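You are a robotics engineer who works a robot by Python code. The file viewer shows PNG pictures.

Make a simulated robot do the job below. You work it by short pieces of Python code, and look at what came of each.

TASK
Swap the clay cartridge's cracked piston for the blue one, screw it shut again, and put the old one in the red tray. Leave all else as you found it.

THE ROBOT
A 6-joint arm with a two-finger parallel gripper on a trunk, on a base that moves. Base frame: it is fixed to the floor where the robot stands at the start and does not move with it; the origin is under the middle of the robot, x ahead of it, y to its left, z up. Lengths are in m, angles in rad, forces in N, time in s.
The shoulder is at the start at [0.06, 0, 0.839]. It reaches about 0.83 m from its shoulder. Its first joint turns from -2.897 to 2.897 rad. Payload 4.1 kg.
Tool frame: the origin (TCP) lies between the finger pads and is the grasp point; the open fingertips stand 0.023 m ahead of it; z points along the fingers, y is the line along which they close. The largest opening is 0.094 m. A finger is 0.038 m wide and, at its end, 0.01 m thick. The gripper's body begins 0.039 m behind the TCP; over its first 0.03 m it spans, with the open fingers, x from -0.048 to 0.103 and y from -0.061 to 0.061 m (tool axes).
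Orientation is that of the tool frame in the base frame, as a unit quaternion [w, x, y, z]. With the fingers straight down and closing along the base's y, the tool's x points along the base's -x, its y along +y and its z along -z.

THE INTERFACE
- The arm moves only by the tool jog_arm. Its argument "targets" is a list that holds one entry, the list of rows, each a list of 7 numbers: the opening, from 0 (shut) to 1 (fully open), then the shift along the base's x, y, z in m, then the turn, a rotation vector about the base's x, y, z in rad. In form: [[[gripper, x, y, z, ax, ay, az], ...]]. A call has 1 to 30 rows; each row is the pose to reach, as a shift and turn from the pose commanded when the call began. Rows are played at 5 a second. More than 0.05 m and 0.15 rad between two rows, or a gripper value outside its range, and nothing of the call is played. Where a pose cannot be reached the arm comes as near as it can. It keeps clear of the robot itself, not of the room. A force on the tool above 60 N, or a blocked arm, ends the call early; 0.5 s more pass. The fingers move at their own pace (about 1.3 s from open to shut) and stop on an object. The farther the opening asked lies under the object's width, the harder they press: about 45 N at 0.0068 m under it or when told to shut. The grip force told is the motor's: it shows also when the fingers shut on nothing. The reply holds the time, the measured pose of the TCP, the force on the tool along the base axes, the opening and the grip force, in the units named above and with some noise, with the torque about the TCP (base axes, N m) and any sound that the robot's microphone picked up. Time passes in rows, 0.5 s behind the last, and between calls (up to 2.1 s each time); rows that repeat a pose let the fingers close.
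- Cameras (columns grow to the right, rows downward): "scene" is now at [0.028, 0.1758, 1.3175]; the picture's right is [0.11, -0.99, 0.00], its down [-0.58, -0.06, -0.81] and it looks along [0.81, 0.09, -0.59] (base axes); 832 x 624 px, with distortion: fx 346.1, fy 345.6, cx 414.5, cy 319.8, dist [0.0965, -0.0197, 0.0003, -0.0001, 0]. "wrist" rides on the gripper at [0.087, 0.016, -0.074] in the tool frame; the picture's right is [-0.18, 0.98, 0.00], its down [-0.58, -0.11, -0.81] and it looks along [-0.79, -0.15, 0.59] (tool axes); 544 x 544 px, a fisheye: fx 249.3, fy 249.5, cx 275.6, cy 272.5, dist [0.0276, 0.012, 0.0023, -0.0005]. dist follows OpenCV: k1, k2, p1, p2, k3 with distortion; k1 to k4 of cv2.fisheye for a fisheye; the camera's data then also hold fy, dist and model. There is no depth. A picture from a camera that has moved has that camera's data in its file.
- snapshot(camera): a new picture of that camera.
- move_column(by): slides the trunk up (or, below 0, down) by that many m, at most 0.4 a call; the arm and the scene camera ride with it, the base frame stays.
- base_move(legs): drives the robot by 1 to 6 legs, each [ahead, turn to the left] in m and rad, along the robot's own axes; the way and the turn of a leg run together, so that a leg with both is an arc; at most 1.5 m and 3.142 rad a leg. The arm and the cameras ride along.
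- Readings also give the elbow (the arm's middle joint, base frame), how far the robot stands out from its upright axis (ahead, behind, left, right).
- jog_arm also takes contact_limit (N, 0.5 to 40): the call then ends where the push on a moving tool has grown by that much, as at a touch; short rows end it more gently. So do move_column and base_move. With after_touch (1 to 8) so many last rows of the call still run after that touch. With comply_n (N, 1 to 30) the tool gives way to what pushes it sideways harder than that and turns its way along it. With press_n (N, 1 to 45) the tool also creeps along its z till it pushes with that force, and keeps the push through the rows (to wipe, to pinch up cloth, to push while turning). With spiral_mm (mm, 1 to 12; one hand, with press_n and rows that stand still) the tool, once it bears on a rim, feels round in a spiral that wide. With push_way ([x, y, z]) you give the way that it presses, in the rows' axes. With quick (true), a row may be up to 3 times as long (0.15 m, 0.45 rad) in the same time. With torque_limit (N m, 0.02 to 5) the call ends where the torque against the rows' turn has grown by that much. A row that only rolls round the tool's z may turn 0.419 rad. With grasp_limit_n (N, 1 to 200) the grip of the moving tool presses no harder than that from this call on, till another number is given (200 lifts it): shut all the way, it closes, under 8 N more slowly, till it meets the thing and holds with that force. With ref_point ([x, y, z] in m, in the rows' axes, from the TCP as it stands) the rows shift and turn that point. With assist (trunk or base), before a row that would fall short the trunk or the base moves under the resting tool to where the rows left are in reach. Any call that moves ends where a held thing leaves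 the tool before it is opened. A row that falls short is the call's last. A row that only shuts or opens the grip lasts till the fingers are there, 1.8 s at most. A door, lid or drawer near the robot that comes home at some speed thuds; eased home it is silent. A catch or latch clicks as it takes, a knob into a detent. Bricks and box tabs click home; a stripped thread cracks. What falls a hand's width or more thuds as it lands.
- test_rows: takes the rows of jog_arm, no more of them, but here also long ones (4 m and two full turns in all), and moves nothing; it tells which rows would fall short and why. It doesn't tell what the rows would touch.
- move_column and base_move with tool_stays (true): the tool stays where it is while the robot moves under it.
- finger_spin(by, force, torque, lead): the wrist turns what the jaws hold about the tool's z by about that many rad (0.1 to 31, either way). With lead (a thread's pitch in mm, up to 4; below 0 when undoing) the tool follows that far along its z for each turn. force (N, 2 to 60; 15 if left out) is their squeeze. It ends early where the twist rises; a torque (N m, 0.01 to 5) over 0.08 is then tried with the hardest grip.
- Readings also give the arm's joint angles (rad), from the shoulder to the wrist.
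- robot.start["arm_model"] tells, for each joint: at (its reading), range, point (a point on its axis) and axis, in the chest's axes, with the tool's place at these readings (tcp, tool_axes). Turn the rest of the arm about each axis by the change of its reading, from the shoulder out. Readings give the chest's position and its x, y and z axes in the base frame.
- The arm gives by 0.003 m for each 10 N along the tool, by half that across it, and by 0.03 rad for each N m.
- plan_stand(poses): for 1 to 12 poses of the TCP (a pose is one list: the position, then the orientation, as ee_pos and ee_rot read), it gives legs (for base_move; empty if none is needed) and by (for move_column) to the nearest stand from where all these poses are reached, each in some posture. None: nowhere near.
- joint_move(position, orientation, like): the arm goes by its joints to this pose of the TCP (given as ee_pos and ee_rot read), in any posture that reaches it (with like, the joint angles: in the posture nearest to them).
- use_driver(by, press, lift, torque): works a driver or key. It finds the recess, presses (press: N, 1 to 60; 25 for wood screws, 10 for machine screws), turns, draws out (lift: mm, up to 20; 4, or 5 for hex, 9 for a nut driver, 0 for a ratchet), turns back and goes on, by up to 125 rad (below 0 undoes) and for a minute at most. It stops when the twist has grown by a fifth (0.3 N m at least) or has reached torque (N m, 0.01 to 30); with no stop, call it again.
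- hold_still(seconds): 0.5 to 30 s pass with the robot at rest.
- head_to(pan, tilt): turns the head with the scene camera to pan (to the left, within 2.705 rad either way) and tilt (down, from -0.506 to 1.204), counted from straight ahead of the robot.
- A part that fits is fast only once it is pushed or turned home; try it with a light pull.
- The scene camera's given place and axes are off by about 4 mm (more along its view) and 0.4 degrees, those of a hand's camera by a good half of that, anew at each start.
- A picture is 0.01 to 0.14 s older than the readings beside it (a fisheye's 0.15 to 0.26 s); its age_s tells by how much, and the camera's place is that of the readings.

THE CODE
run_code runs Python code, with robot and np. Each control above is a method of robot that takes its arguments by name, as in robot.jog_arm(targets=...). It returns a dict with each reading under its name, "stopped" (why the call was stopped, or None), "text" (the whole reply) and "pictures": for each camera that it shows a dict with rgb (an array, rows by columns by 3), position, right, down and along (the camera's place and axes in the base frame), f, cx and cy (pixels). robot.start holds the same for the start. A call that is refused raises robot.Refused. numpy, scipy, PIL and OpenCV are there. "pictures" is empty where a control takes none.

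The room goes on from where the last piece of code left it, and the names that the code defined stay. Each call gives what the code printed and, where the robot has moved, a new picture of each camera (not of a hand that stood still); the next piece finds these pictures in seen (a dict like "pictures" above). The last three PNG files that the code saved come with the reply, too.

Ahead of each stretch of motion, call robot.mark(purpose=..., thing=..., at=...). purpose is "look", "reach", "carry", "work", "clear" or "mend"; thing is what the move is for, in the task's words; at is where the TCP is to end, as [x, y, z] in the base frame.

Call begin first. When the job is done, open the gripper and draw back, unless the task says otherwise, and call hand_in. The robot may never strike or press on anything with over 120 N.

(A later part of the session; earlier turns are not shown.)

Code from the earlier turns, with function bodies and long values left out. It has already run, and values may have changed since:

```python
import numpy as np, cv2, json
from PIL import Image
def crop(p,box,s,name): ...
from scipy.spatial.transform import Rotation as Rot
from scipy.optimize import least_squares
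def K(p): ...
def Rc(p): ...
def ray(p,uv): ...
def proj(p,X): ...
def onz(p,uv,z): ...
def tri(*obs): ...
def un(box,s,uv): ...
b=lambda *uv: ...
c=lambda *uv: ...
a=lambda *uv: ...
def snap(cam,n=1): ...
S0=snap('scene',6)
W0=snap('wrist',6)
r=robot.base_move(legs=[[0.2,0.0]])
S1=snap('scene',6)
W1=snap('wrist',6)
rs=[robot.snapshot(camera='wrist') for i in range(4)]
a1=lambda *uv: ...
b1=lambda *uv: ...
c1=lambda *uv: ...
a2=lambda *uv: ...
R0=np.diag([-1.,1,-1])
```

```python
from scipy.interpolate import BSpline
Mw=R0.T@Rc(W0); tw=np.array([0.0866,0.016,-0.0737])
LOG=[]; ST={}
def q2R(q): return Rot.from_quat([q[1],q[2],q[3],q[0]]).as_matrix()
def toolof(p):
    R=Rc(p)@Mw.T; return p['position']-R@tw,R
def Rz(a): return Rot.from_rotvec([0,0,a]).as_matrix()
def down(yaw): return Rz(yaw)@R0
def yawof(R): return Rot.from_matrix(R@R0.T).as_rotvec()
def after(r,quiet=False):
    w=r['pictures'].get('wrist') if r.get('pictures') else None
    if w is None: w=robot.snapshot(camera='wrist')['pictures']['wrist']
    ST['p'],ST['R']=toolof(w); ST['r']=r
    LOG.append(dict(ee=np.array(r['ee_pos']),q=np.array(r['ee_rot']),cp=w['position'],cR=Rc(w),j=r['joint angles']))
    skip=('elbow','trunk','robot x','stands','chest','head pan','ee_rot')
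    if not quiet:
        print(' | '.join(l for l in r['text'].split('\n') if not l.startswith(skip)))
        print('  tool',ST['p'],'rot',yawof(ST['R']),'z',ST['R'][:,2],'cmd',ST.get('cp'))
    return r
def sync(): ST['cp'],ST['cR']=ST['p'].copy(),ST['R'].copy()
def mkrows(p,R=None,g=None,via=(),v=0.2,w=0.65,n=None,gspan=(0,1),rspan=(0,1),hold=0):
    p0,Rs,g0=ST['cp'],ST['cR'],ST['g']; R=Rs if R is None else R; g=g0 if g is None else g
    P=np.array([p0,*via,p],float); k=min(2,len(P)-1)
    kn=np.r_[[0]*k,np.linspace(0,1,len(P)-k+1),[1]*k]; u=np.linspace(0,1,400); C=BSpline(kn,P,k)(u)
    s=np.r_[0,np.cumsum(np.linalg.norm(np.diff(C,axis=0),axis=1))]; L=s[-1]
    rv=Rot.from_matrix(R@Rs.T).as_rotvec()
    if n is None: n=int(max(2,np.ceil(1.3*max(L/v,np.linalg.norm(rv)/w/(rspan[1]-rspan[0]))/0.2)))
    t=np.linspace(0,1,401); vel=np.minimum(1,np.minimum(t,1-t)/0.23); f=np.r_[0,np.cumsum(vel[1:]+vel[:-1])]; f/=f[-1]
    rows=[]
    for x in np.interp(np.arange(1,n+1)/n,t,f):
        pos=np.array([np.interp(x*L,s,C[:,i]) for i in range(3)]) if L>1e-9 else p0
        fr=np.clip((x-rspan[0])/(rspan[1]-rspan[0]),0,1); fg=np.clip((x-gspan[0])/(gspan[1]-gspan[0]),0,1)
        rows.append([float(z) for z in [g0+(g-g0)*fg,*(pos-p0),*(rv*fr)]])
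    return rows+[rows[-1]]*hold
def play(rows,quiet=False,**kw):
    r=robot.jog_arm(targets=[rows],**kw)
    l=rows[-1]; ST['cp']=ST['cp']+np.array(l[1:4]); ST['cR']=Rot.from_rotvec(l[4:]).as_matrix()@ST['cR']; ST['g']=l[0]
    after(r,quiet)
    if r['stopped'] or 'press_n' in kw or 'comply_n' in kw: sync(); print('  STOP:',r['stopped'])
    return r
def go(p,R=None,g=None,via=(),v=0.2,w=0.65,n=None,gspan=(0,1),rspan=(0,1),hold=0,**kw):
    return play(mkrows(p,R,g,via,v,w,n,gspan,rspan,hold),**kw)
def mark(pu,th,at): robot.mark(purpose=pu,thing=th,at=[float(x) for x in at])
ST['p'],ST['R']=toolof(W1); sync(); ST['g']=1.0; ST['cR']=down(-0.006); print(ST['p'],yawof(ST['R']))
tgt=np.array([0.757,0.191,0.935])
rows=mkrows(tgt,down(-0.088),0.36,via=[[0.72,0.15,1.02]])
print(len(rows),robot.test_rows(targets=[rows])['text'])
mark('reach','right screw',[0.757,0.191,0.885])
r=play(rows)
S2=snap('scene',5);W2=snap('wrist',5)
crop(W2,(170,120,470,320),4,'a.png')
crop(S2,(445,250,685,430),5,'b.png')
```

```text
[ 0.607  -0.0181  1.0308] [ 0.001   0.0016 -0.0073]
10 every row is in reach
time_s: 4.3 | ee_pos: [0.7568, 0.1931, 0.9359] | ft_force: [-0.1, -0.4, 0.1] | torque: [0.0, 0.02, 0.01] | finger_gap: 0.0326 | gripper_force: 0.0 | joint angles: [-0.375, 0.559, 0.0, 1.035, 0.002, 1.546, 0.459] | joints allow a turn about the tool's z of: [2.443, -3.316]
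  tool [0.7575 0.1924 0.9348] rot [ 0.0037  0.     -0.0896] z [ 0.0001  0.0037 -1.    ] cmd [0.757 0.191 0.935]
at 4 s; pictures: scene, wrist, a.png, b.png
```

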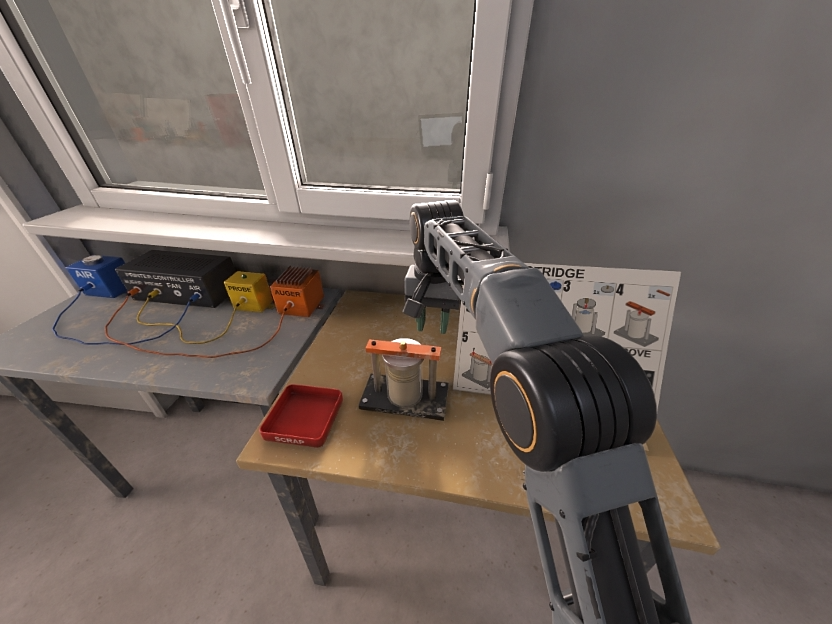

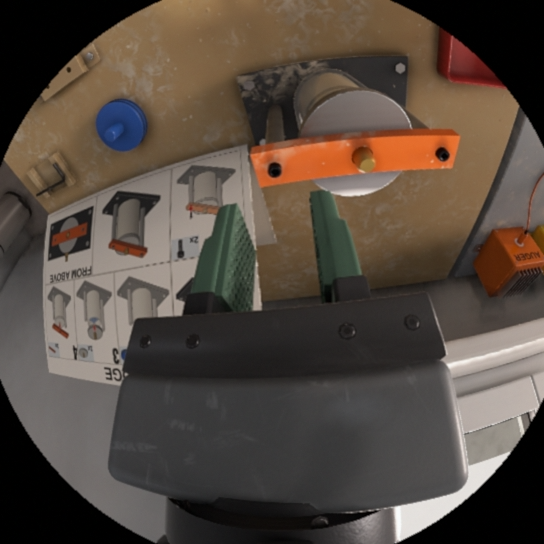

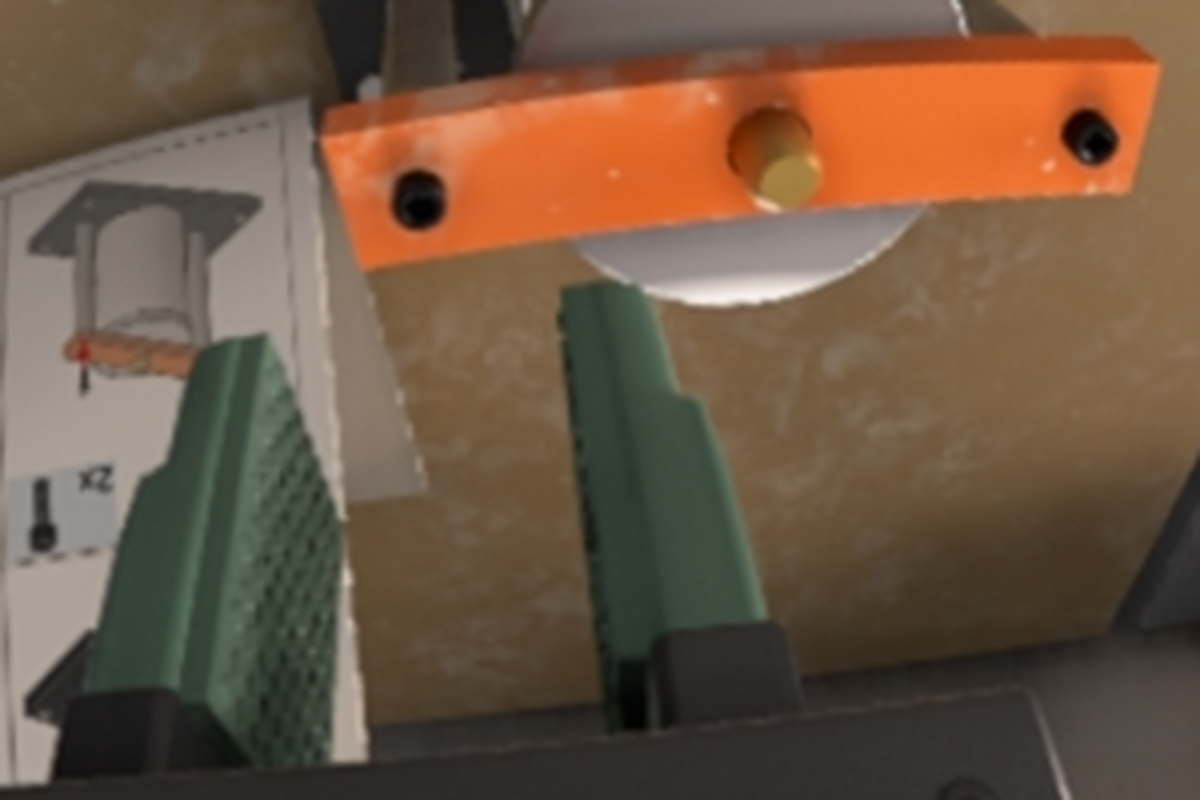

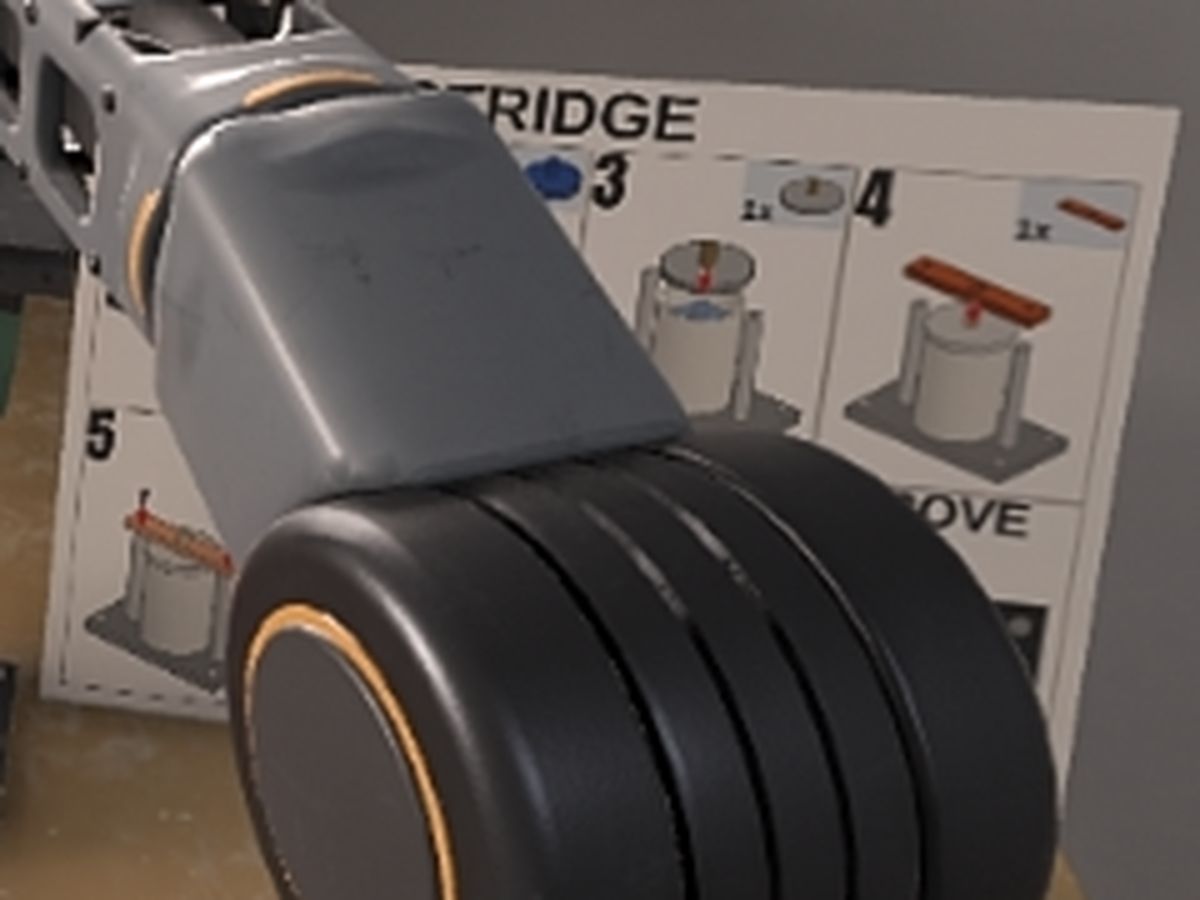

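```python
def tiles(items,name,half=12,s=16,gamma=1.0,cols=3):
    ims=[]
    for it in items:
        p,uv=it[0],it[1]; u,v=int(round(uv[0])),int(round(uv[1]))
        img=np.pad(np.asarray(p['rgb'],float),((half,half),(half,half),(0,0)),mode='edge')[v:v+2*half+1,u:u+2*half+1]
        img=cv2.resize(255*(img/255)**gamma,None,fx=s,fy=s,interpolation=cv2.INTER_CUBIC).clip(0,255).astype(np.uint8).copy()
        f=lambda q:(int(round((q[0]-u+half+.5)*s-.5)),int(round((q[1]-v+half+.5)*s-.5)))
        cv2.drawMarker(img,f(uv),(0,255,255),cv2.MARKER_CROSS,10,1)
        if len(it)>2:
            for q in np.reshape(it[2],(-1,2)): cv2.circle(img,f(q),1,(0,255,0),-1)
        cv2.putText(img,'%.1f,%.1f'%tuple(uv),(3,14),0,0.5,(255,255,0),1)
        ims.append(img)
    while len(ims)%cols: ims.append(ims[0]*0)
    Image.fromarray(np.vstack([np.hstack(ims[i:i+cols]) for i in range(0,len(ims),cols)])).save(name)
a3=lambda *uv:un((170,120),4,uv)
tiles([(W2,a3(419,203)),(W2,a3(1093,141)),(W2,a3(789,180)),(W2,a3(266,335)),(W2,a3(562,287)),(W2,(400,68)),(W1,b1(83,578)),(W1,b1(860,460)),(W2,(69,70))],'a.png',gamma=0.6)
crop(W2,(20,30,170,210),6,'b.png')
crop(W2,(225,40,475,210),5,'c.png')
```

```text
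at 4 s; pictures: a.png, b.png, c.png
```

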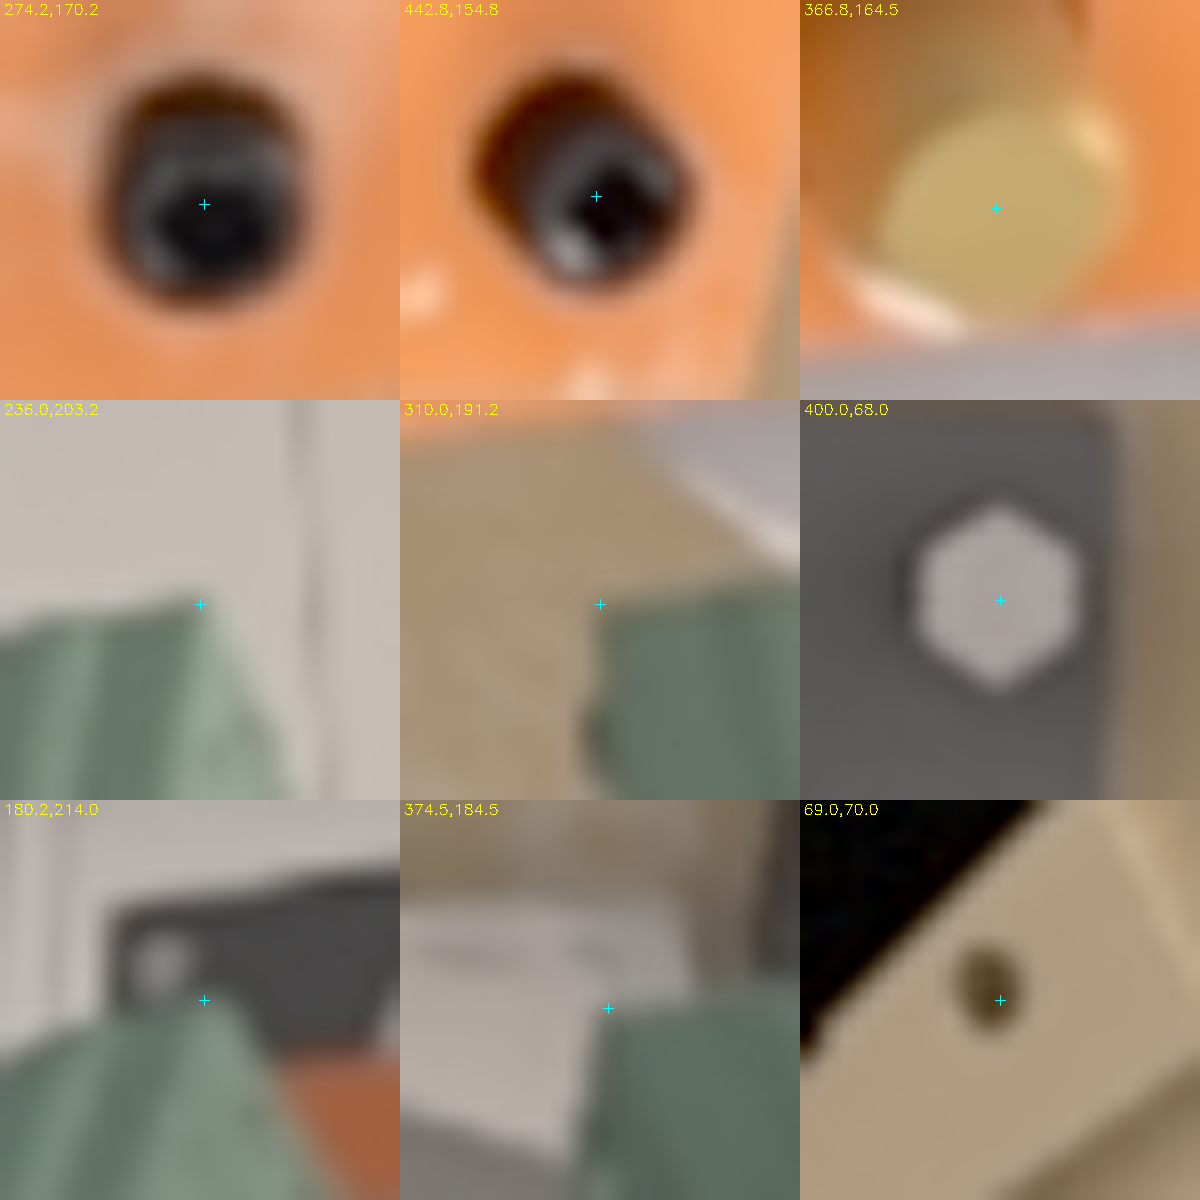

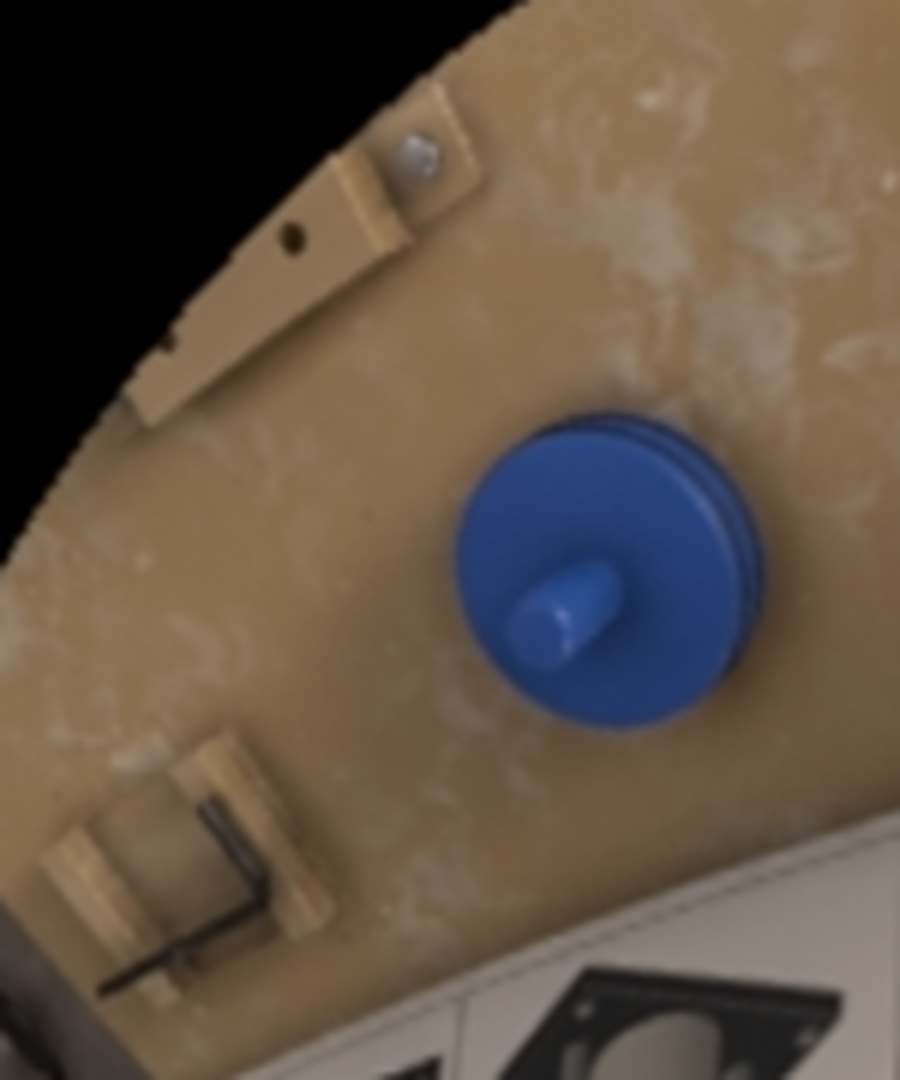

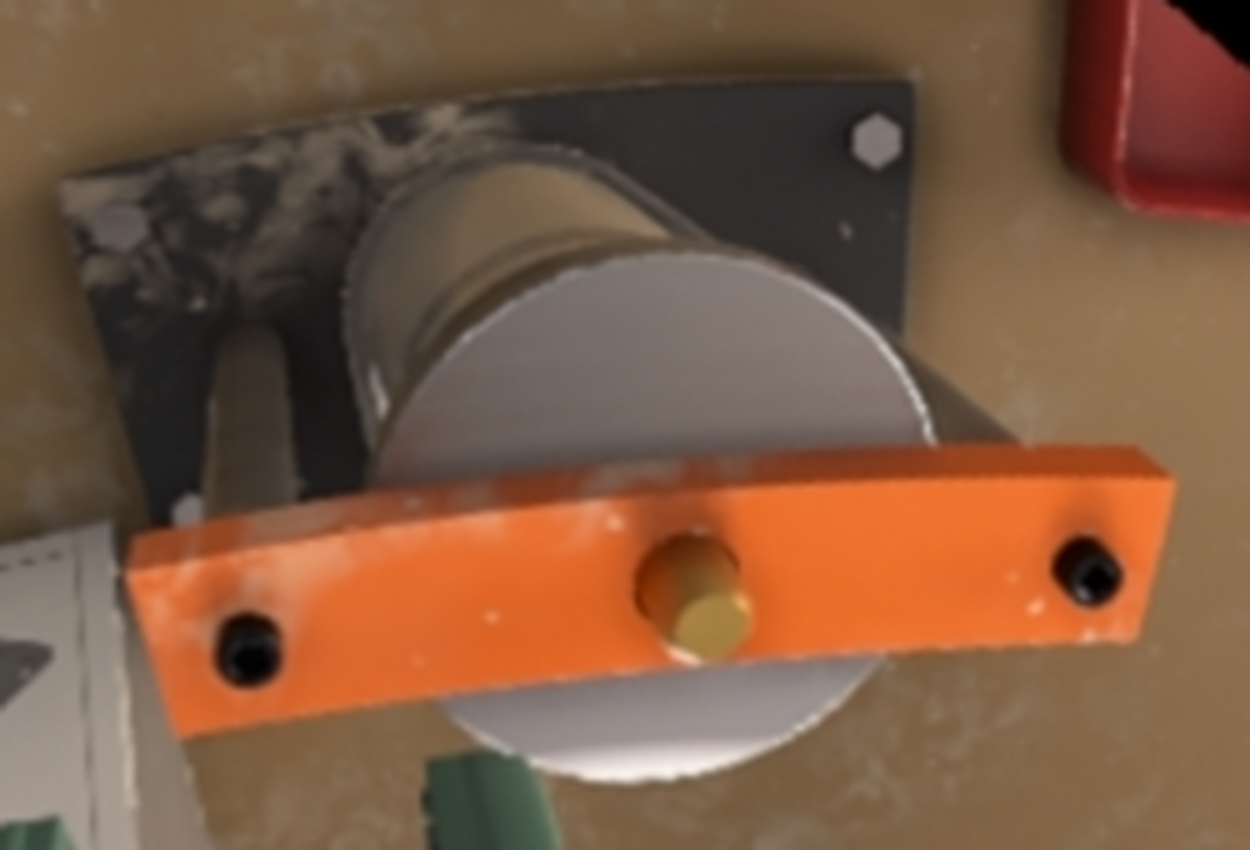

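```python
V={'S0':S0,'S1':S1,'W0':W0,'W1':W1,'W2':W2}
b2=lambda *uv:un((20,30),6,uv); c2=lambda *uv:un((225,40),5,uv)
OBS={'hole1':dict(S0=b(433,873),W0=c(570,168),S1=c1(335,895),W1=b1(464,72),W2=b2(293,237)),
'hole2':dict(S0=b(536,886),W0=c(457,178),S1=c1(442,914),W1=b1(345,88)),
'keyend':dict(S0=b(864,732),W0=c(146,443),S1=c1(756,723),W1=b1(50,438),W2=b2(101,992)),
'keytip':dict(S0=b(671,752),W0=c(322,378),S1=c1(563,747),W1=b1(221,343),W2=b2(204,804)),
'pistontop':dict(S0=b(365,675),W0=c(656,395),S1=c1(258,664),W1=b1(565,326),W2=b2(538,635)),
'bolt1':dict(S0=b(362,877),W0=c(648,152),S1=c1(260,892),W1=b1(546,60),W2=b2(420,157)),
'bolt2':dict(S0=b(601,910),W0=c(379,172),S1=c1(510,938),W1=b1(270,96)),
'scrL':dict(S0=a(245,211),S1=a1(306,159),W1=a2(967,714),W2=(443.5,155.8)),
'scrR':dict(S0=a(637,245),S1=a1(723,204),W1=a2(483,712),W2=(274.4,171.4)),
'brass':dict(S0=a(439,208),S1=a1(511,165),W1=a2(760,735),W2=(367.1,164.8)),
'boltFL':dict(S0=a(180,615),S1=a1(243,564),W1=a2(765,214),W2=(399.9,67.8)),
'boltFR':dict(S0=a(673,668),S1=a1(767,631),W1=a2(157,168),W2=c2(121,228)),
'barFR':dict(S0=a(682,283),S1=a1(769,251),W1=a2(432,636),W2=c2(124,571)),
'barBR':dict(S0=a(686,238),S1=a1(778,189),W1=a2(390,756),W2=c2(180,740)),
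'barFL':dict(S0=a(194,244),S1=a1(249,196),W1=a2(1033,653),W2=c2(1176,478)),
'barBL':dict(S0=a(213,199),S1=a1(275,135),W1=a2(972,757),W2=c2(1138,640))}
FING=[((236.5,202.4),-0.0163),((309.8,191.2),0.0163),((181.3,213.0),-0.047),((374.0,184.5),0.047)]
CAL=dict(w=np.zeros(6),s=np.zeros(6),pp=np.zeros(2),zt=0.71)
def cal(p,C=None):
    C=CAL if C is None else C
    if p.get('cal'): return p
    d=C['w'] if p['model']=='fisheye' else C['s']; R=Rc(p); q=dict(p)
    q['position']=p['position']+R@d[:3]; R=R@Rot.from_rotvec(d[3:]).as_matrix()
    q['right'],q['down'],q['along']=R.T; q['cx']=p['cx']+C['pp'][0]; q['cy']=p['cy']+C['pp'][1]; q['cal']=True
    return q
PAIRS=[]  # (viewA,uvA,viewB,uvB) on the table plane
def BA(show=True):
    names=list(OBS); X0=np.array([tri(*[(cal(V[k]),np.array(uv)) for k,uv in OBS[n].items()])[0] for n in names])
    byv={k:([i for i,n in enumerate(names) if k in OBS[n]],np.array([OBS[n][k] for n in names if k in OBS[n]])) for k in V}
    def un_(x): return dict(w=x[:6],s=x[6:12],pp=x[12:14],zt=x[14])
    def f(x):
        C=un_(x); X=x[18:].reshape(-1,3); cv={k:cal(V[k],C) for k in V}; res=[]
        for k,(ii,uv) in byv.items():
            if len(ii): res.append(((proj(cv[k],X[ii]).reshape(-1,2)-uv)/0.4).ravel())
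        p,R=toolof(W2)
        res.append(((proj(cv['W2'],[p+R@[x[15],y+np.sign(y)*x[17],x[16]] for uv,y in FING])-np.array([uv for uv,y in FING]))/0.5).ravel())
        for A,ua,B,ub in PAIRS: res.append(((proj(cv[B],onz(cv[A],ua,C['zt']))-ub)/0.5).ravel())
        res.append(np.r_[x[:3]/0.0025,x[3:6]/0.004,x[6:9]/0.005,x[9:12]/0.007,x[12:14]/0.5,(x[14]-0.71)/0.03,(x[16]-0.023)/0.0005,x[17]/0.0005])
        return np.concatenate(res)
    s=least_squares(f,np.r_[CAL['w'],CAL['s'],CAL['pp'],CAL['zt'],0.008,0.023,0,X0.ravel()],x_scale='jac',loss='soft_l1')
    CAL.update(un_(s.x)); sd=np.sqrt(np.diag(np.linalg.pinv(s.jac.T@s.jac,1e-15)))
    global PT; PT=dict(zip(names,s.x[18:].reshape(-1,3)))
    if show:
        print(CAL,'fing',s.x[15:18],'rms',np.sqrt(np.mean(s.fun**2)),'sd',sd[:18]); print('cam shift in tool',Mw@CAL['w'][:3])
        for i,n in enumerate(names): print(n,PT[n],sd[18+3*i:21+3*i],{k:round(float(np.linalg.norm(proj(cal(V[k]),PT[n])-uv)),1) for k,uv in OBS[n].items()})
BA()
def ortho(p,xr,yr,z,res=0.001):
    xs=np.arange(xr[1],xr[0],-res); ys=np.arange(yr[1],yr[0],-res)
    G=np.stack(np.meshgrid(xs,ys,indexing='ij'),-1); X=np.c_[G.reshape(-1,2),np.full(G.shape[0]*G.shape[1],z)]
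    uv=proj(cal(p),X).reshape(*G.shape).astype(np.float32)
    return cv2.remap(np.asarray(p['rgb'],np.float32),uv[...,0],uv[...,1],cv2.INTER_CUBIC).clip(0,255),uv
Image.fromarray(np.vstack([ortho(V[k],(0.5,0.85),(-0.3,0.56),0.71)[0] for k in ['S1','W1','W2']]).astype(np.uint8)).save('a.png')
```

```text
{'w': array([-0.001 , -0.0011, -0.0001, -0.0006, -0.0038,  0.0002]), 's': array([-0.0002, -0.0028,  0.0017, -0.0077,  0.0034,  0.0067]), 'pp': array([ 0.1743, -1.2019]), 'zt': np.float64(0.71)} fing [0.018  0.023  0.0013] rms 0.7538750094757852 sd [0.0006 0.0016 0.0019 0.003  0.0023 0.002  0.0019 0.0023 0.0024 0.0033
 0.0026 0.0028 0.4867 0.7254 0.03   0.0024 0.0005 0.0003]
cam shift in tool [ 0.0009 -0.0008  0.0009]
hole1 [ 0.6028 -0.0205  0.7125] [0.0025 0.0008 0.0013] {'S0': 0.1, 'W0': 1.0, 'S1': 0.1, 'W1': 0.3, 'W2': 0.1}
hole2 [ 0.5986 -0.0642  0.7145] [0.0026 0.0009 0.002 ] {'S0': 0.0, 'W0': 0.6, 'S1': 0.2, 'W1': 0.4}
keyend [ 0.7143 -0.2389  0.7183] [0.0026 0.0012 0.0018] {'S0': 0.2, 'W0': 0.6, 'S1': 0.2, 'W1': 0.4, 'W2': 0.1}
keytip [ 0.6913 -0.1445  0.7165] [0.0026 0.001  0.0016] {'S0': 0.2, 'W0': 0.6, 'S1': 0.3, 'W1': 0.9, 'W2': 0.2}
pistontop [0.7029 0.0003 0.7422] [0.0025 0.0008 0.0014] {'S0': 0.5, 'W0': 0.6, 'S1': 0.5, 'W1': 1.0, 'W2': 0.0}
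bolt1 [0.6053 0.0097 0.7041] [0.0025 0.0008 0.0013] {'S0': 0.2, 'W0': 1.0, 'S1': 0.4, 'W1': 0.3, 'W2': 0.1}
bolt2 [ 0.5963 -0.0938  0.7054] [0.0027 0.001  0.0021] {'S0': 0.3, 'W0': 1.1, 'S1': 0.1, 'W1': 0.4}
scrL [0.7687 0.3137 0.8553] [0.0025 0.0009 0.0017] {'S0': 0.1, 'S1': 0.1, 'W1': 0.7, 'W2': 0.2}
scrR [0.7582 0.1895 0.8567] [0.0024 0.0004 0.0014] {'S0': 0.1, 'S1': 0.2, 'W1': 0.6, 'W2': 0.2}
brass [0.7638 0.2518 0.8625] [0.0025 0.0005 0.0017] {'S0': 0.3, 'S1': 0.4, 'W1': 0.7, 'W2': 0.2}
boltFL [0.7339 0.3369 0.7158] [0.0025 0.0009 0.0019] {'S0': 0.0, 'S1': 0.2, 'W1': 0.3, 'W2': 0.2}
boltFR [0.721  0.1709 0.7171] [0.0025 0.0007 0.0016] {'S0': 0.1, 'S1': 0.1, 'W1': 0.3, 'W2': 0.2}
barFR [0.7423 0.1764 0.8527] [0.0024 0.0005 0.0013] {'S0': 0.8, 'S1': 0.5, 'W1': 0.3, 'W2': 0.2}
barBR [0.7711 0.1749 0.8525] [0.0024 0.0005 0.0014] {'S0': 0.2, 'S1': 0.3, 'W1': 0.4, 'W2': 0.2}
barFL [0.7547 0.3277 0.8516] [0.0025 0.0009 0.0016] {'S0': 0.2, 'S1': 0.1, 'W1': 0.2, 'W2': 0.1}
barBL [0.7829 0.3261 0.8515] [0.0026 0.001  0.0018] {'S0': 0.4, 'S1': 0.1, 'W1': 0.4, 'W2': 0.1}
at 4 s; pictures: a.png
```

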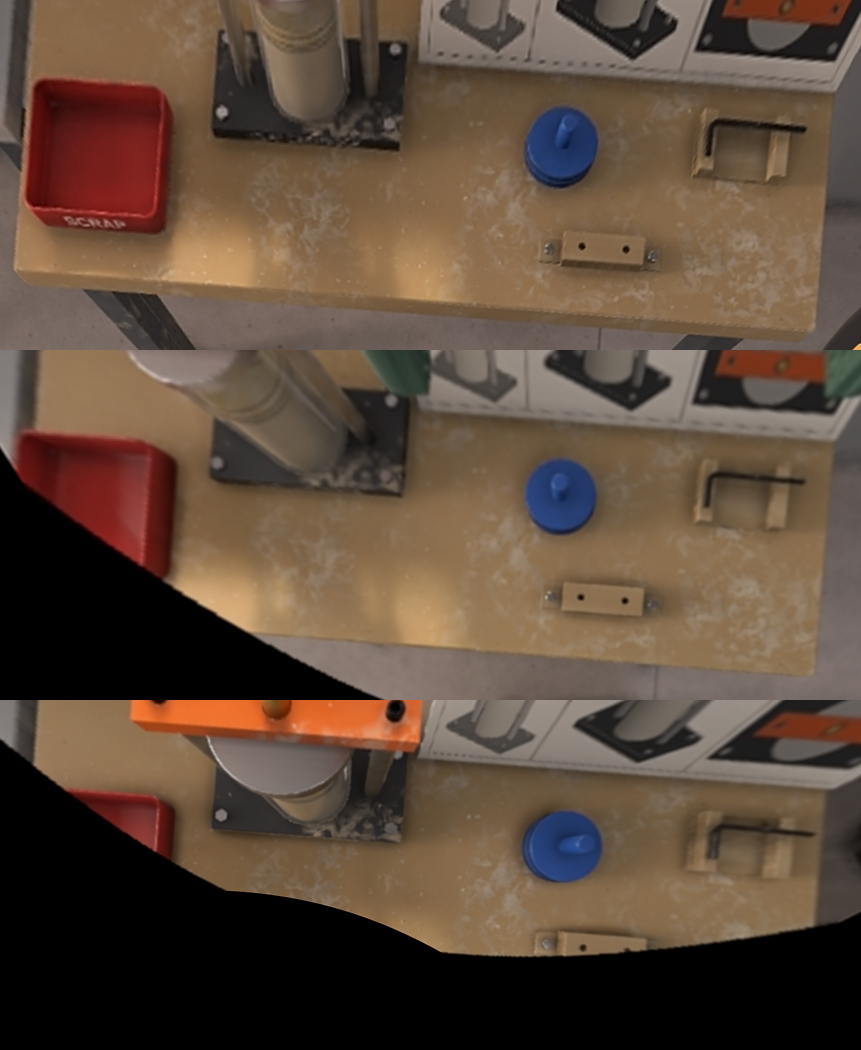

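```python
def goa(p,R=None,g=None,**kw):
    # aim so that the measured tool (not the commanded one) ends at p: for short moves
    dp=ST['cp']-ST['p']; dR=ST['cR']@ST['R'].T
    if 'via' in kw: kw['via']=[np.array(x)+dp for x in kw['via']]
    return go(np.array(p)+dp,None if R is None else dR@R,g,**kw)
r=goa([0.7575,0.1895,0.889],down(-0.085),0.22,v=0.1)
W3=snap('wrist',5);V['W3']=W3
crop(W3,(190,130,530,290),4,'a.png')
tiles([(W3,proj(cal(W3),PT[n])) for n in ['scrR','scrL','brass','barFR','barFL','barBL','boltFL','boltFR','pistontop']],'b.png',gamma=0.6)
```

```text
time_s: 5.3 | ee_pos: [0.7561, 0.1879, 0.8898] | ft_force: [-0.5, 0.3, 0.4] | torque: [0.01, 0.0, 0.01] | finger_gap: 0.0207 | gripper_force: 0.1 | joint angles: [-0.368, 0.55, 0.0, 1.187, -0.003, 1.407, 0.443] | joints allow a turn about the tool's z of: [2.443, -3.316]
  tool [0.7582 0.1884 0.8907] rot [-0.0026 -0.0008 -0.0804] z [ 0.0007 -0.0027 -1.    ] cmd [0.757  0.1881 0.8892]
at 5 s; pictures: scene, wrist, a.png, b.png
```

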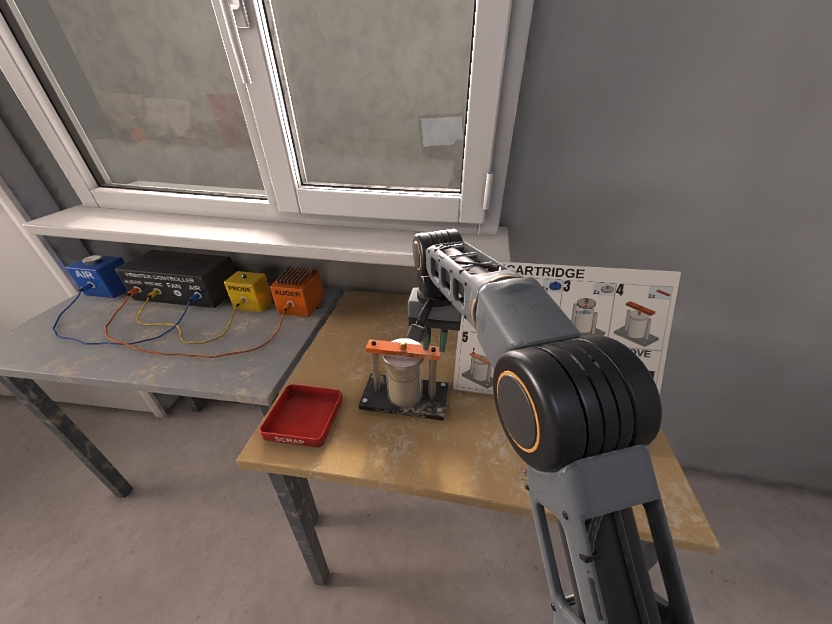

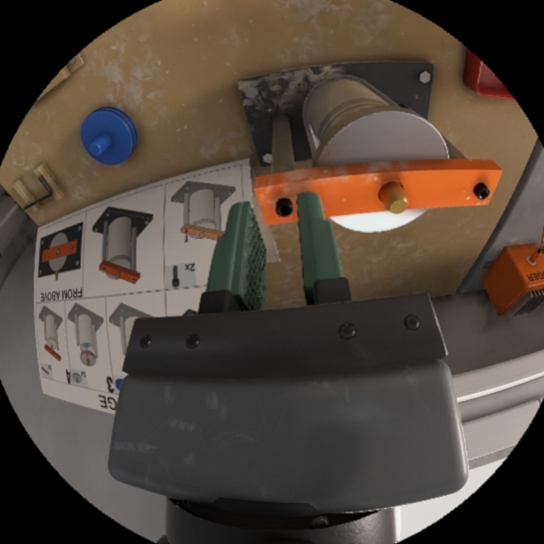

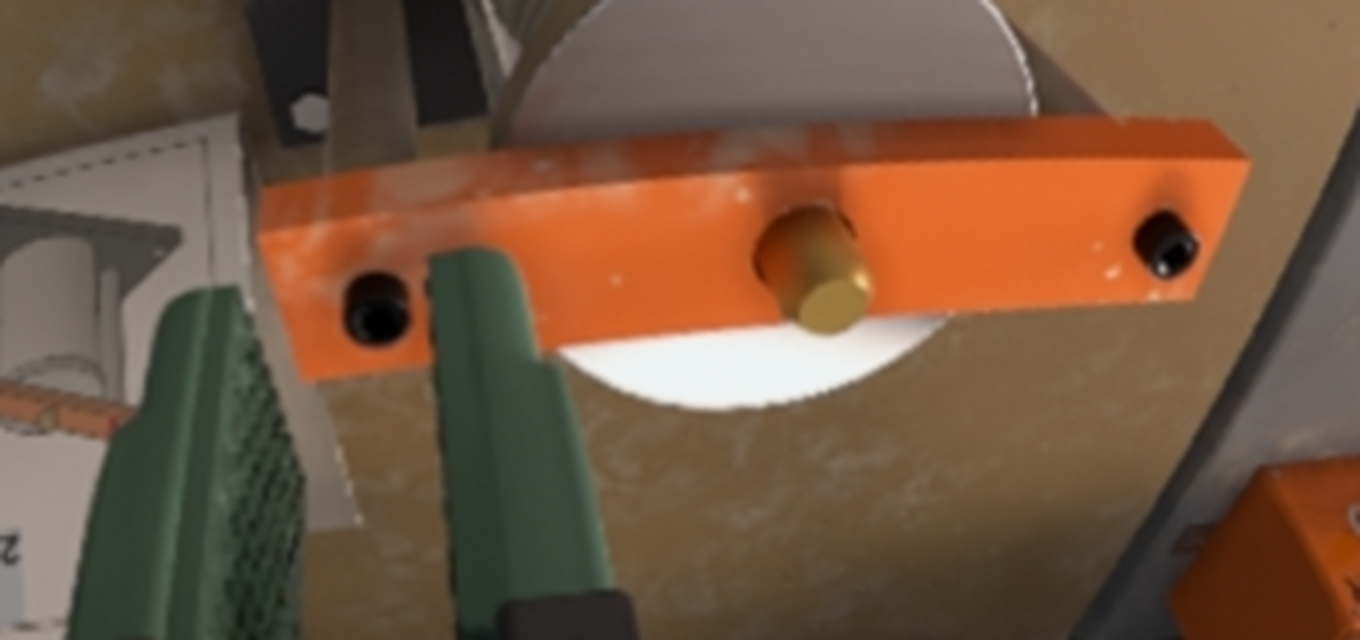

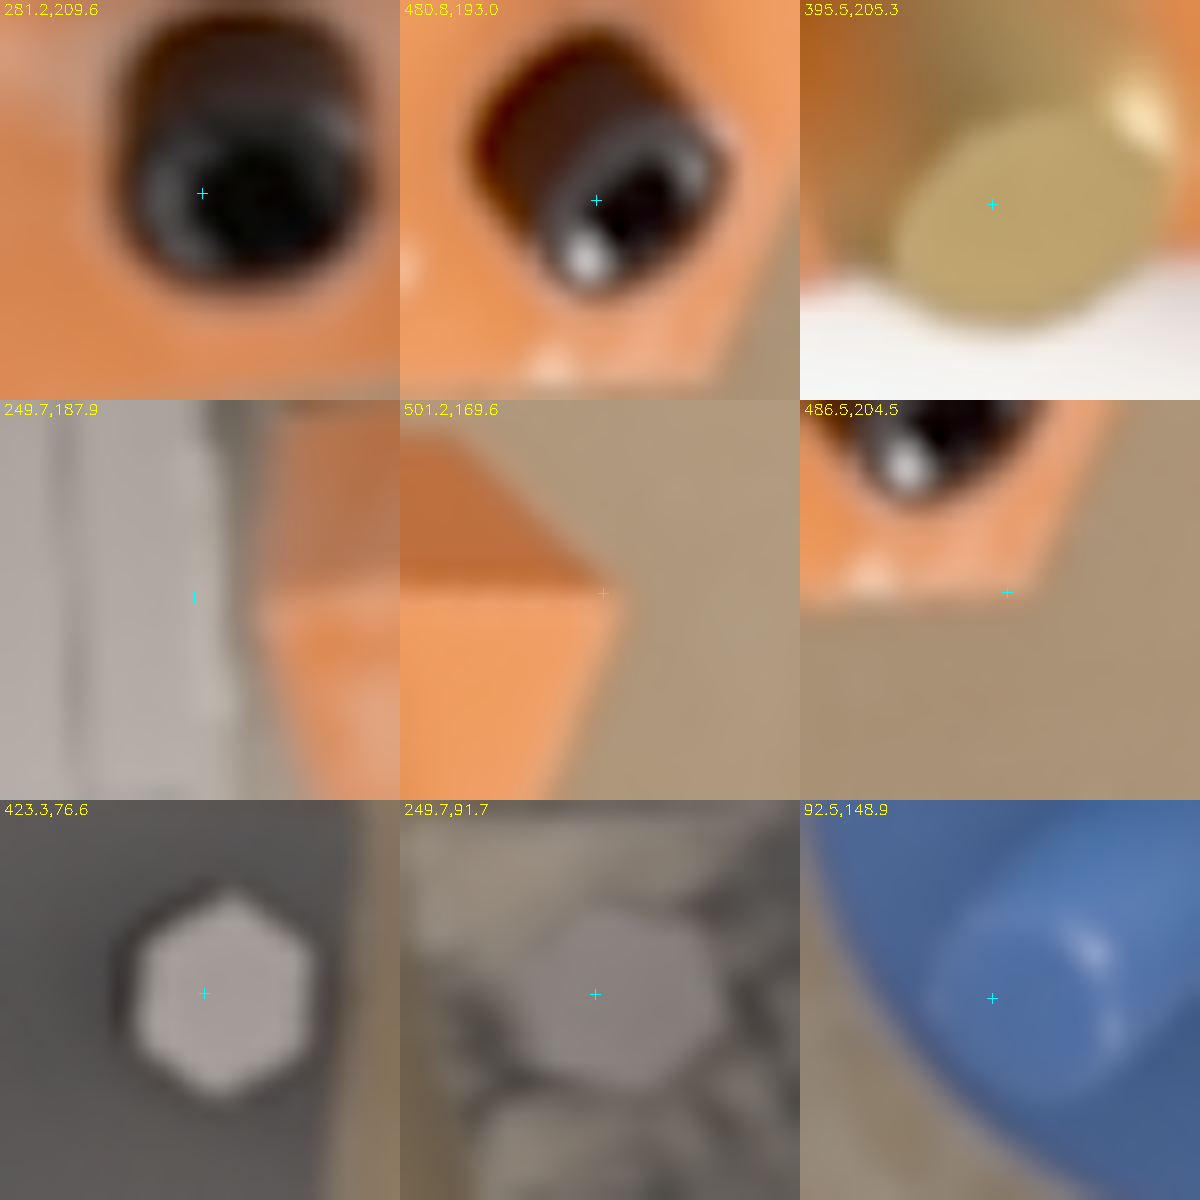

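```python
W3b=snap('wrist',5)
for p in (r['pictures']['wrist'],W3,seen['wrist'],W3b):
    g=lambda p:np.asarray(p['rgb'],np.float32)[60:190,240:500].mean(2)
    print(p['position'],p['along'],p['right'],p['age_s'],cv2.phaseCorrelate(g(W3),g(p))[0])
AM=robot.start['arm_model']
def fk(j,base=np.array([0.2003,-0.0004,0.839]),h=-0.006):
    T=np.eye(4)
    for q,q0,pt,ax in zip(j,AM['at'],AM['point'],AM['axis']):
        ax=np.array(ax,float)
        if not ax.any(): continue
        R=Rot.from_rotvec(ax/np.linalg.norm(ax)*(q-q0)).as_matrix(); A=np.eye(4);A[:3,:3]=R;A[:3,3]=pt-R@pt;T=T@A
    return base+Rz(h)@(T[:3,:3]@AM['tcp']+T[:3,3]),Rz(h)@T[:3,:3]@R0
for l in LOG:
    p,R=fk(l['j']); print(p,yawof(R),l['ee'],yawof(q2R(l['q'])))
for p in (S1,S2,seen['scene']): print(p['position'],p['along'],p['right'],cv2.phaseCorrelate(np.asarray(S1['rgb'],np.float32)[100:470,20:360].mean(2),np.asarray(p['rgb'],np.float32)[100:470,20:360].mean(2))[0])
```

```text
Traceback (most recent call last):
  File "code11", line 3, in <module>
    for p in (r['pictures']['wrist'],W3,seen['wrist'],W3b):
              ~~~~~~~~~~~~~^^^^^^^^^
KeyError: 'wrist'
at 5 s; pictures: none, as the robot has not moved
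```

```python
for p in (W3,seen['wrist'],W3b):
    g=lambda p:np.asarray(p['rgb'],np.float32)[60:190,240:500].mean(2)
    print(p['position'],p['along'],p['right'],p['age_s'],cv2.phaseCorrelate(g(W3),g(p))[0])
AM=robot.start['arm_model']
def fk(j,base=np.array([0.2003,-0.0004,0.839]),h=-0.006):
    T=np.eye(4)
    for q,q0,pt,ax in zip(j,AM['at'],AM['point'],AM['axis']):
        ax=np.array(ax,float)
        if not ax.any(): continue
        R=Rot.from_rotvec(ax/np.linalg.norm(ax)*(q-q0)).as_matrix(); A=np.eye(4);A[:3,:3]=R;A[:3,3]=pt-R@pt;T=T@A
    return base+Rz(h)@(T[:3,:3]@AM['tcp']+T[:3,3]),Rz(h)@T[:3,:3]@R0
for l in LOG:
    p,R=fk(l['j']); print(p,yawof(R),l['ee'],yawof(q2R(l['q'])))
for p in (S1,S2,seen['scene']): print(p['position'],p['along'],p['right'],cv2.phaseCorrelate(np.asarray(S1['rgb'],np.float32)[100:470,20:360].mean(2),np.asarray(p['rgb'],np.float32)[100:470,20:360].mean(2))[0])
```

```text
[0.6731 0.2115 0.9643] [ 0.7781 -0.2141 -0.5905] [ 0.2625  0.9649 -0.004 ] 0.205 (0.0, 0.5)
[0.6731 0.2115 0.9643] [ 0.7781 -0.2141 -0.5905] [ 0.2625  0.9649 -0.004 ] 0.205 (-0.005161106737887167, 0.49887725016854745)
[0.6731 0.2115 0.9643] [ 0.7781 -0.2141 -0.5905] [ 0.2625  0.9649 -0.004 ] 0.205 (-0.002845970688156285, 0.5056410539047675)
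[0.7583 0.1922 0.9359] [ 0.0024 -0.0005 -0.09  ] [0.7568 0.1931 0.9359] [ 0.002  0.    -0.09 ]
[0.7578 0.187  0.8893] [-0.0037  0.0012 -0.0805] [0.7561 0.1879 0.8898] [-0.004  0.    -0.08 ]
[0.2284 0.1751 1.3175] [ 0.8058  0.0808 -0.5866] [ 0.0998 -0.995   0.0001] (0.0, 0.5)
[0.2282 0.1751 1.3175] [ 0.8057  0.081  -0.5868] [ 0.1001 -0.995   0.0001] (0.14807581614653031, 0.33139407710038427)
[0.2283 0.1752 1.3175] [ 0.8057  0.081  -0.5868] [ 0.1001 -0.995   0.0001] (0.14525340175646306, 0.3294824192350063)
at 5 s; pictures: none, as the robot has not moved
```

```python
BASE=np.array([0.2003,-0.0004,0.839])
def fkr(r):
    dz=-(r['trunk travel left (down, up)'][0]+0.269)
    return fk(r['joint angles'],BASE+[0,0,dz])
def after(r,quiet=False):
    ST['p'],ST['R']=fkr(r); ST['r']=r
    LOG.append(dict(ee=np.array(r['ee_pos']),q=np.array(r['ee_rot']),j=r['joint angles'],p=ST['p'],cp=ST['cp'].copy()))
    skip=('elbow','trunk travel left (down, up): [-0.269, 0.321]','robot x','stands','chest','head pan','ee_rot','joints allow')
    if not quiet:
        print(' | '.join(l for l in r['text'].split('\n') if not l.startswith(skip)))
        print('  tool',ST['p'],'rot',yawof(ST['R']),'z',ST['R'][:,2],'cmd',ST.get('cp'))
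    return r
def setpose(w,p,R):
    w['tp'],w['tR']=p.copy(),R.copy(); w['position']=p+R@tw; w['right'],w['down'],w['along']=(R@Mw).T; return w
j0=robot.start['joint angles']
fks=[fk(j0,np.array([0,-0.0004,0.839]),0),fk(j0),fk(LOG[0]['j']),fk(LOG[1]['j'])]
ts=[R.T@(w['position']-p) for w,(p,R) in zip((W0,W1,W2,W3),fks)]
Mw=Rot.from_matrix([R.T@Rc(w) for w,(p,R) in zip((W0,W1,W2,W3),fks)]).mean().as_matrix(); print(np.array(ts),Mw)
tw=np.array([0.087,0.016,-0.074])
for w,f_ in zip((W0,W1,W2,W3),fks): setpose(w,*f_)
def wsnap(name=None,n=4):
    w=setpose(snap('wrist',n),ST['p'],ST['R']); w['gap']=ST['r']['finger_gap']
    if name: V[name]=w
    return w
ST['p'],ST['R']=fks[3]
a4=lambda *uv:un((190,130),4,uv)
for n,uv in dict(scrR=(283.7,209.9),scrL=(483.0,193.1),brass=(398.0,206.1),barFR=(253.8,188.3),barFL=(502.5,169.5),barBL=(487.9,204.4),boltFL=(424.6,76.7),boltFR=(251.2,92.0),pistontop=(94.3,149.5),barBR=a4(304,381)).items(): OBS[n]['W3']=uv
OBS['spot1']=dict(W2=c2(492,616),W3=a4(616,279)); OBS['spot2']=dict(W2=c2(615,522),W3=a4(743,194)); OBS['spot3']=dict(W2=c2(1036,606),W3=a4(1113,273))
OBS['boltBR']=dict(S1=a1(790,453),W1=a2(102,450),W3=a4(310,113))
FING+= [(a4(237,285),-0.01035),(a4(429,255),0.01035)]
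CAL.update(zt=0.70,pp=np.zeros(2))
def cal(p,C=None,dv=None):
    C=CAL if C is None else C
    if p.get('cal'): return p
    dv=p.get('dv',np.zeros(6)) if dv is None else dv
    d=C['w'] if p['model']=='fisheye' else C['s']; R=Rc(p); q=dict(p)
    q['position']=p['position']+R@d[:3]+dv[:3]; R=Rot.from_rotvec(dv[3:]).as_matrix()@R@Rot.from_rotvec(d[3:]).as_matrix()
    q['right'],q['down'],q['along']=R.T; q['cx']=p['cx']+C['pp'][0]; q['cy']=p['cy']+C['pp'][1]; q['cal']=True
    return q
WT=setpose(dict(W2),np.zeros(3),np.eye(3))
EXTRA=[]
def BA(show=True,only=None):
    names=list(OBS); X0=np.array([tri(*[(cal(V[k]),np.array(uv)) for k,uv in OBS[n].items()])[0] for n in names])
    vs=[k for k in V if any(k in o for o in OBS.values())]; o=18+6*len(vs)
    byv={k:([i for i,n in enumerate(names) if k in OBS[n]],np.array([OBS[n][k] for n in names if k in OBS[n]])) for k in vs}
    sv=np.array([[.0015]*3+[.002]*3 if k[0]=='S' or k=='W0' else [.0003]*3+[.0007]*3 for k in vs])
    def un_(x): return dict(w=x[:6],s=x[6:12],pp=x[12:14],zt=x[14])
    def f(x):
        C=un_(x); X=x[o:].reshape(-1,3); D=x[18:o].reshape(-1,6); cv={k:cal(V[k],C,d) for k,d in zip(vs,D)}; res=[(D/sv).ravel()]
        for k,(ii,uv) in byv.items(): res.append(((proj(cv[k],X[ii]).reshape(-1,2)-uv)/0.3).ravel())
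        res.append(((proj(cal(WT,C),[[x[15],y+np.sign(y)*x[17],x[16]] for uv,y in FING])-np.array([uv for uv,y in FING]))/0.5).ravel())
        res.append(np.r_[x[:3]/0.0025,x[3:6]/0.004,x[6:9]/0.005,x[9:12]/0.007,x[12:14]/0.5,(x[14]-0.70)/0.03,(x[15]-0.019)/0.001,(x[16]-0.023)/0.0005,x[17]/0.001])
        P=dict(zip(names,X)); res+= [np.atleast_1d(e(P)) for e in EXTRA]
        return np.concatenate(res)
    s=least_squares(f,np.r_[CAL['w'],CAL['s'],CAL['pp'],CAL['zt'],0.019,0.023,0,np.zeros(6*len(vs)),X0.ravel()],x_scale='jac',max_nfev=15)
    CAL.update(un_(s.x)); sd=np.sqrt(np.diag(np.linalg.pinv(s.jac.T@s.jac,1e-15)))
    for k,d in zip(vs,s.x[18:o].reshape(-1,6)): V[k]['dv']=d
    global PT; PT=dict(zip(names,s.x[o:].reshape(-1,3)))
    if show:
        print(CAL,'fing',s.x[15:18],'rms',np.sqrt(np.mean(s.fun**2)),'sd',sd[:6]); print('cam shift in tool',Mw@CAL['w'][:3]); print({k:np.round(V[k]['dv']*1000,1).tolist() for k in vs})
        for i,n in enumerate(names):
            if only is None or n in only: print(n,PT[n],sd[o+3*i:o+3+3*i],{k:round(float(np.linalg.norm(proj(cal(V[k]),PT[n])-uv)),1) for k,uv in OBS[n].items()})
BA()
```

```text
[[ 0.0861  0.0158 -0.0733]
 [ 0.0863  0.0165 -0.073 ]
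 [ 0.0874  0.016  -0.0727]
 [ 0.0865  0.0173 -0.075 ]] [[-0.1844 -0.5819 -0.7921]
 [ 0.9829 -0.1085 -0.1491]
 [ 0.0008 -0.806   0.5919]]
{'w': array([-0.0009, -0.0013, -0.0002, -0.0007, -0.0057,  0.0006]), 's': array([-0.0008,  0.0027, -0.0016, -0.0044,  0.0034,  0.0063]), 'pp': array([ 0.108 , -0.3179]), 'zt': np.float64(0.7)} fing [0.0189 0.023  0.0013] rms 0.7294268813483095 sd [0.0003 0.0008 0.001  0.0027 0.0021 0.0019]
cam shift in tool [ 0.001  -0.0007  0.001 ]
{'S0': [-0.4, 0.2, -0.3, -0.2, 0.8, -0.3], 'S1': [0.1, -0.2, 0.2, 0.4, -0.4, -0.2], 'W0': [-0.7, 0.7, 0.2, 0.2, 0.1, 0.3], 'W1': [0.2, -0.2, 0.0, -0.4, 0.1, -0.7], 'W2': [-0.4, 0.2, -0.9, 0.1, 0.5, 1.0], 'W3': [0.3, -0.0, 0.9, 0.3, -0.7, -0.6]}
hole1 [ 0.6012 -0.0212  0.711 ] [0.0012 0.0007 0.0011] {'S0': 0.0, 'W0': 0.1, 'S1': 0.1, 'W1': 0.2, 'W2': 0.2}
hole2 [ 0.5978 -0.0652  0.7115] [0.0014 0.0007 0.0016] {'S0': 0.1, 'W0': 0.2, 'S1': 0.3, 'W1': 0.2}
keyend [ 0.7128 -0.24    0.7172] [0.0015 0.001  0.0015] {'S0': 0.2, 'W0': 0.1, 'S1': 0.3, 'W1': 0.1, 'W2': 0.2}
keytip [ 0.6898 -0.1452  0.7155] [0.0013 0.0008 0.0013] {'S0': 0.3, 'W0': 0.1, 'S1': 0.3, 'W1': 0.4, 'W2': 0.1}
pistontop [ 0.702  -0.0003  0.7405] [0.0012 0.0006 0.001 ] {'S0': 0.5, 'W0': 0.1, 'S1': 0.4, 'W1': 0.8, 'W2': 0.4, 'W3': 0.4}
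bolt1 [0.6038 0.0092 0.7028] [0.0012 0.0007 0.0011] {'S0': 0.4, 'W0': 0.3, 'S1': 0.4, 'W1': 0.3, 'W2': 0.3}
bolt2 [ 0.5957 -0.0953  0.7019] [0.0014 0.0008 0.0017] {'S0': 0.2, 'W0': 0.2, 'S1': 0.2, 'W1': 0.2}
scrL [0.7688 0.3147 0.8538] [0.0012 0.0007 0.0011] {'S0': 0.0, 'S1': 0.2, 'W1': 0.5, 'W2': 0.3, 'W3': 0.2}
scrR [0.7581 0.1893 0.8554] [0.0011 0.0003 0.001 ] {'S0': 0.1, 'S1': 0.4, 'W1': 0.4, 'W2': 0.2, 'W3': 0.2}
brass [0.7641 0.2522 0.8611] [0.0012 0.0004 0.0011] {'S0': 0.1, 'S1': 0.5, 'W1': 0.6, 'W2': 0.0, 'W3': 0.3}
boltFL [0.733  0.3373 0.7145] [0.0012 0.0007 0.0014] {'S0': 0.1, 'S1': 0.1, 'W1': 0.2, 'W2': 0.2, 'W3': 0.2}
boltFR [0.7202 0.1708 0.7157] [0.0011 0.0005 0.0012] {'S0': 0.0, 'S1': 0.0, 'W1': 0.0, 'W2': 0.1, 'W3': 0.1}
barFR [0.7424 0.1765 0.8512] [0.0011 0.0003 0.001 ] {'S0': 0.7, 'S1': 0.4, 'W1': 0.2, 'W2': 0.5, 'W3': 0.6}
barBR [0.7709 0.1747 0.8507] [0.0011 0.0004 0.001 ] {'S0': 0.0, 'S1': 0.2, 'W1': 0.4, 'W2': 0.7, 'W3': 0.7}
barFL [0.7549 0.3289 0.8496] [0.0012 0.0007 0.0011] {'S0': 0.1, 'S1': 0.2, 'W1': 0.4, 'W2': 0.1, 'W3': 0.3}
barBL [0.7834 0.3273 0.8495] [0.0013 0.0008 0.0012] {'S0': 0.3, 'S1': 0.2, 'W1': 0.6, 'W2': 0.1, 'W3': 0.2}
spot1 [0.7633 0.2234 0.8493] [0.0015 0.0004 0.0017] {'W2': 0.0, 'W3': 0.0}
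spot2 [0.7525 0.2425 0.8487] [0.0014 0.0005 0.0017] {'W2': 0.1, 'W3': 0.1}
spot3 [0.7754 0.3075 0.8492] [0.0015 0.001  0.0016] {'W2': 0.1, 'W3': 0.1}
boltBR [0.7925 0.1646 0.718 ] [0.0013 0.0006 0.0014] {'S1': 0.5, 'W1': 0.2, 'W3': 0.2}
at 5 s; pictures: none, as the robot has not moved
```

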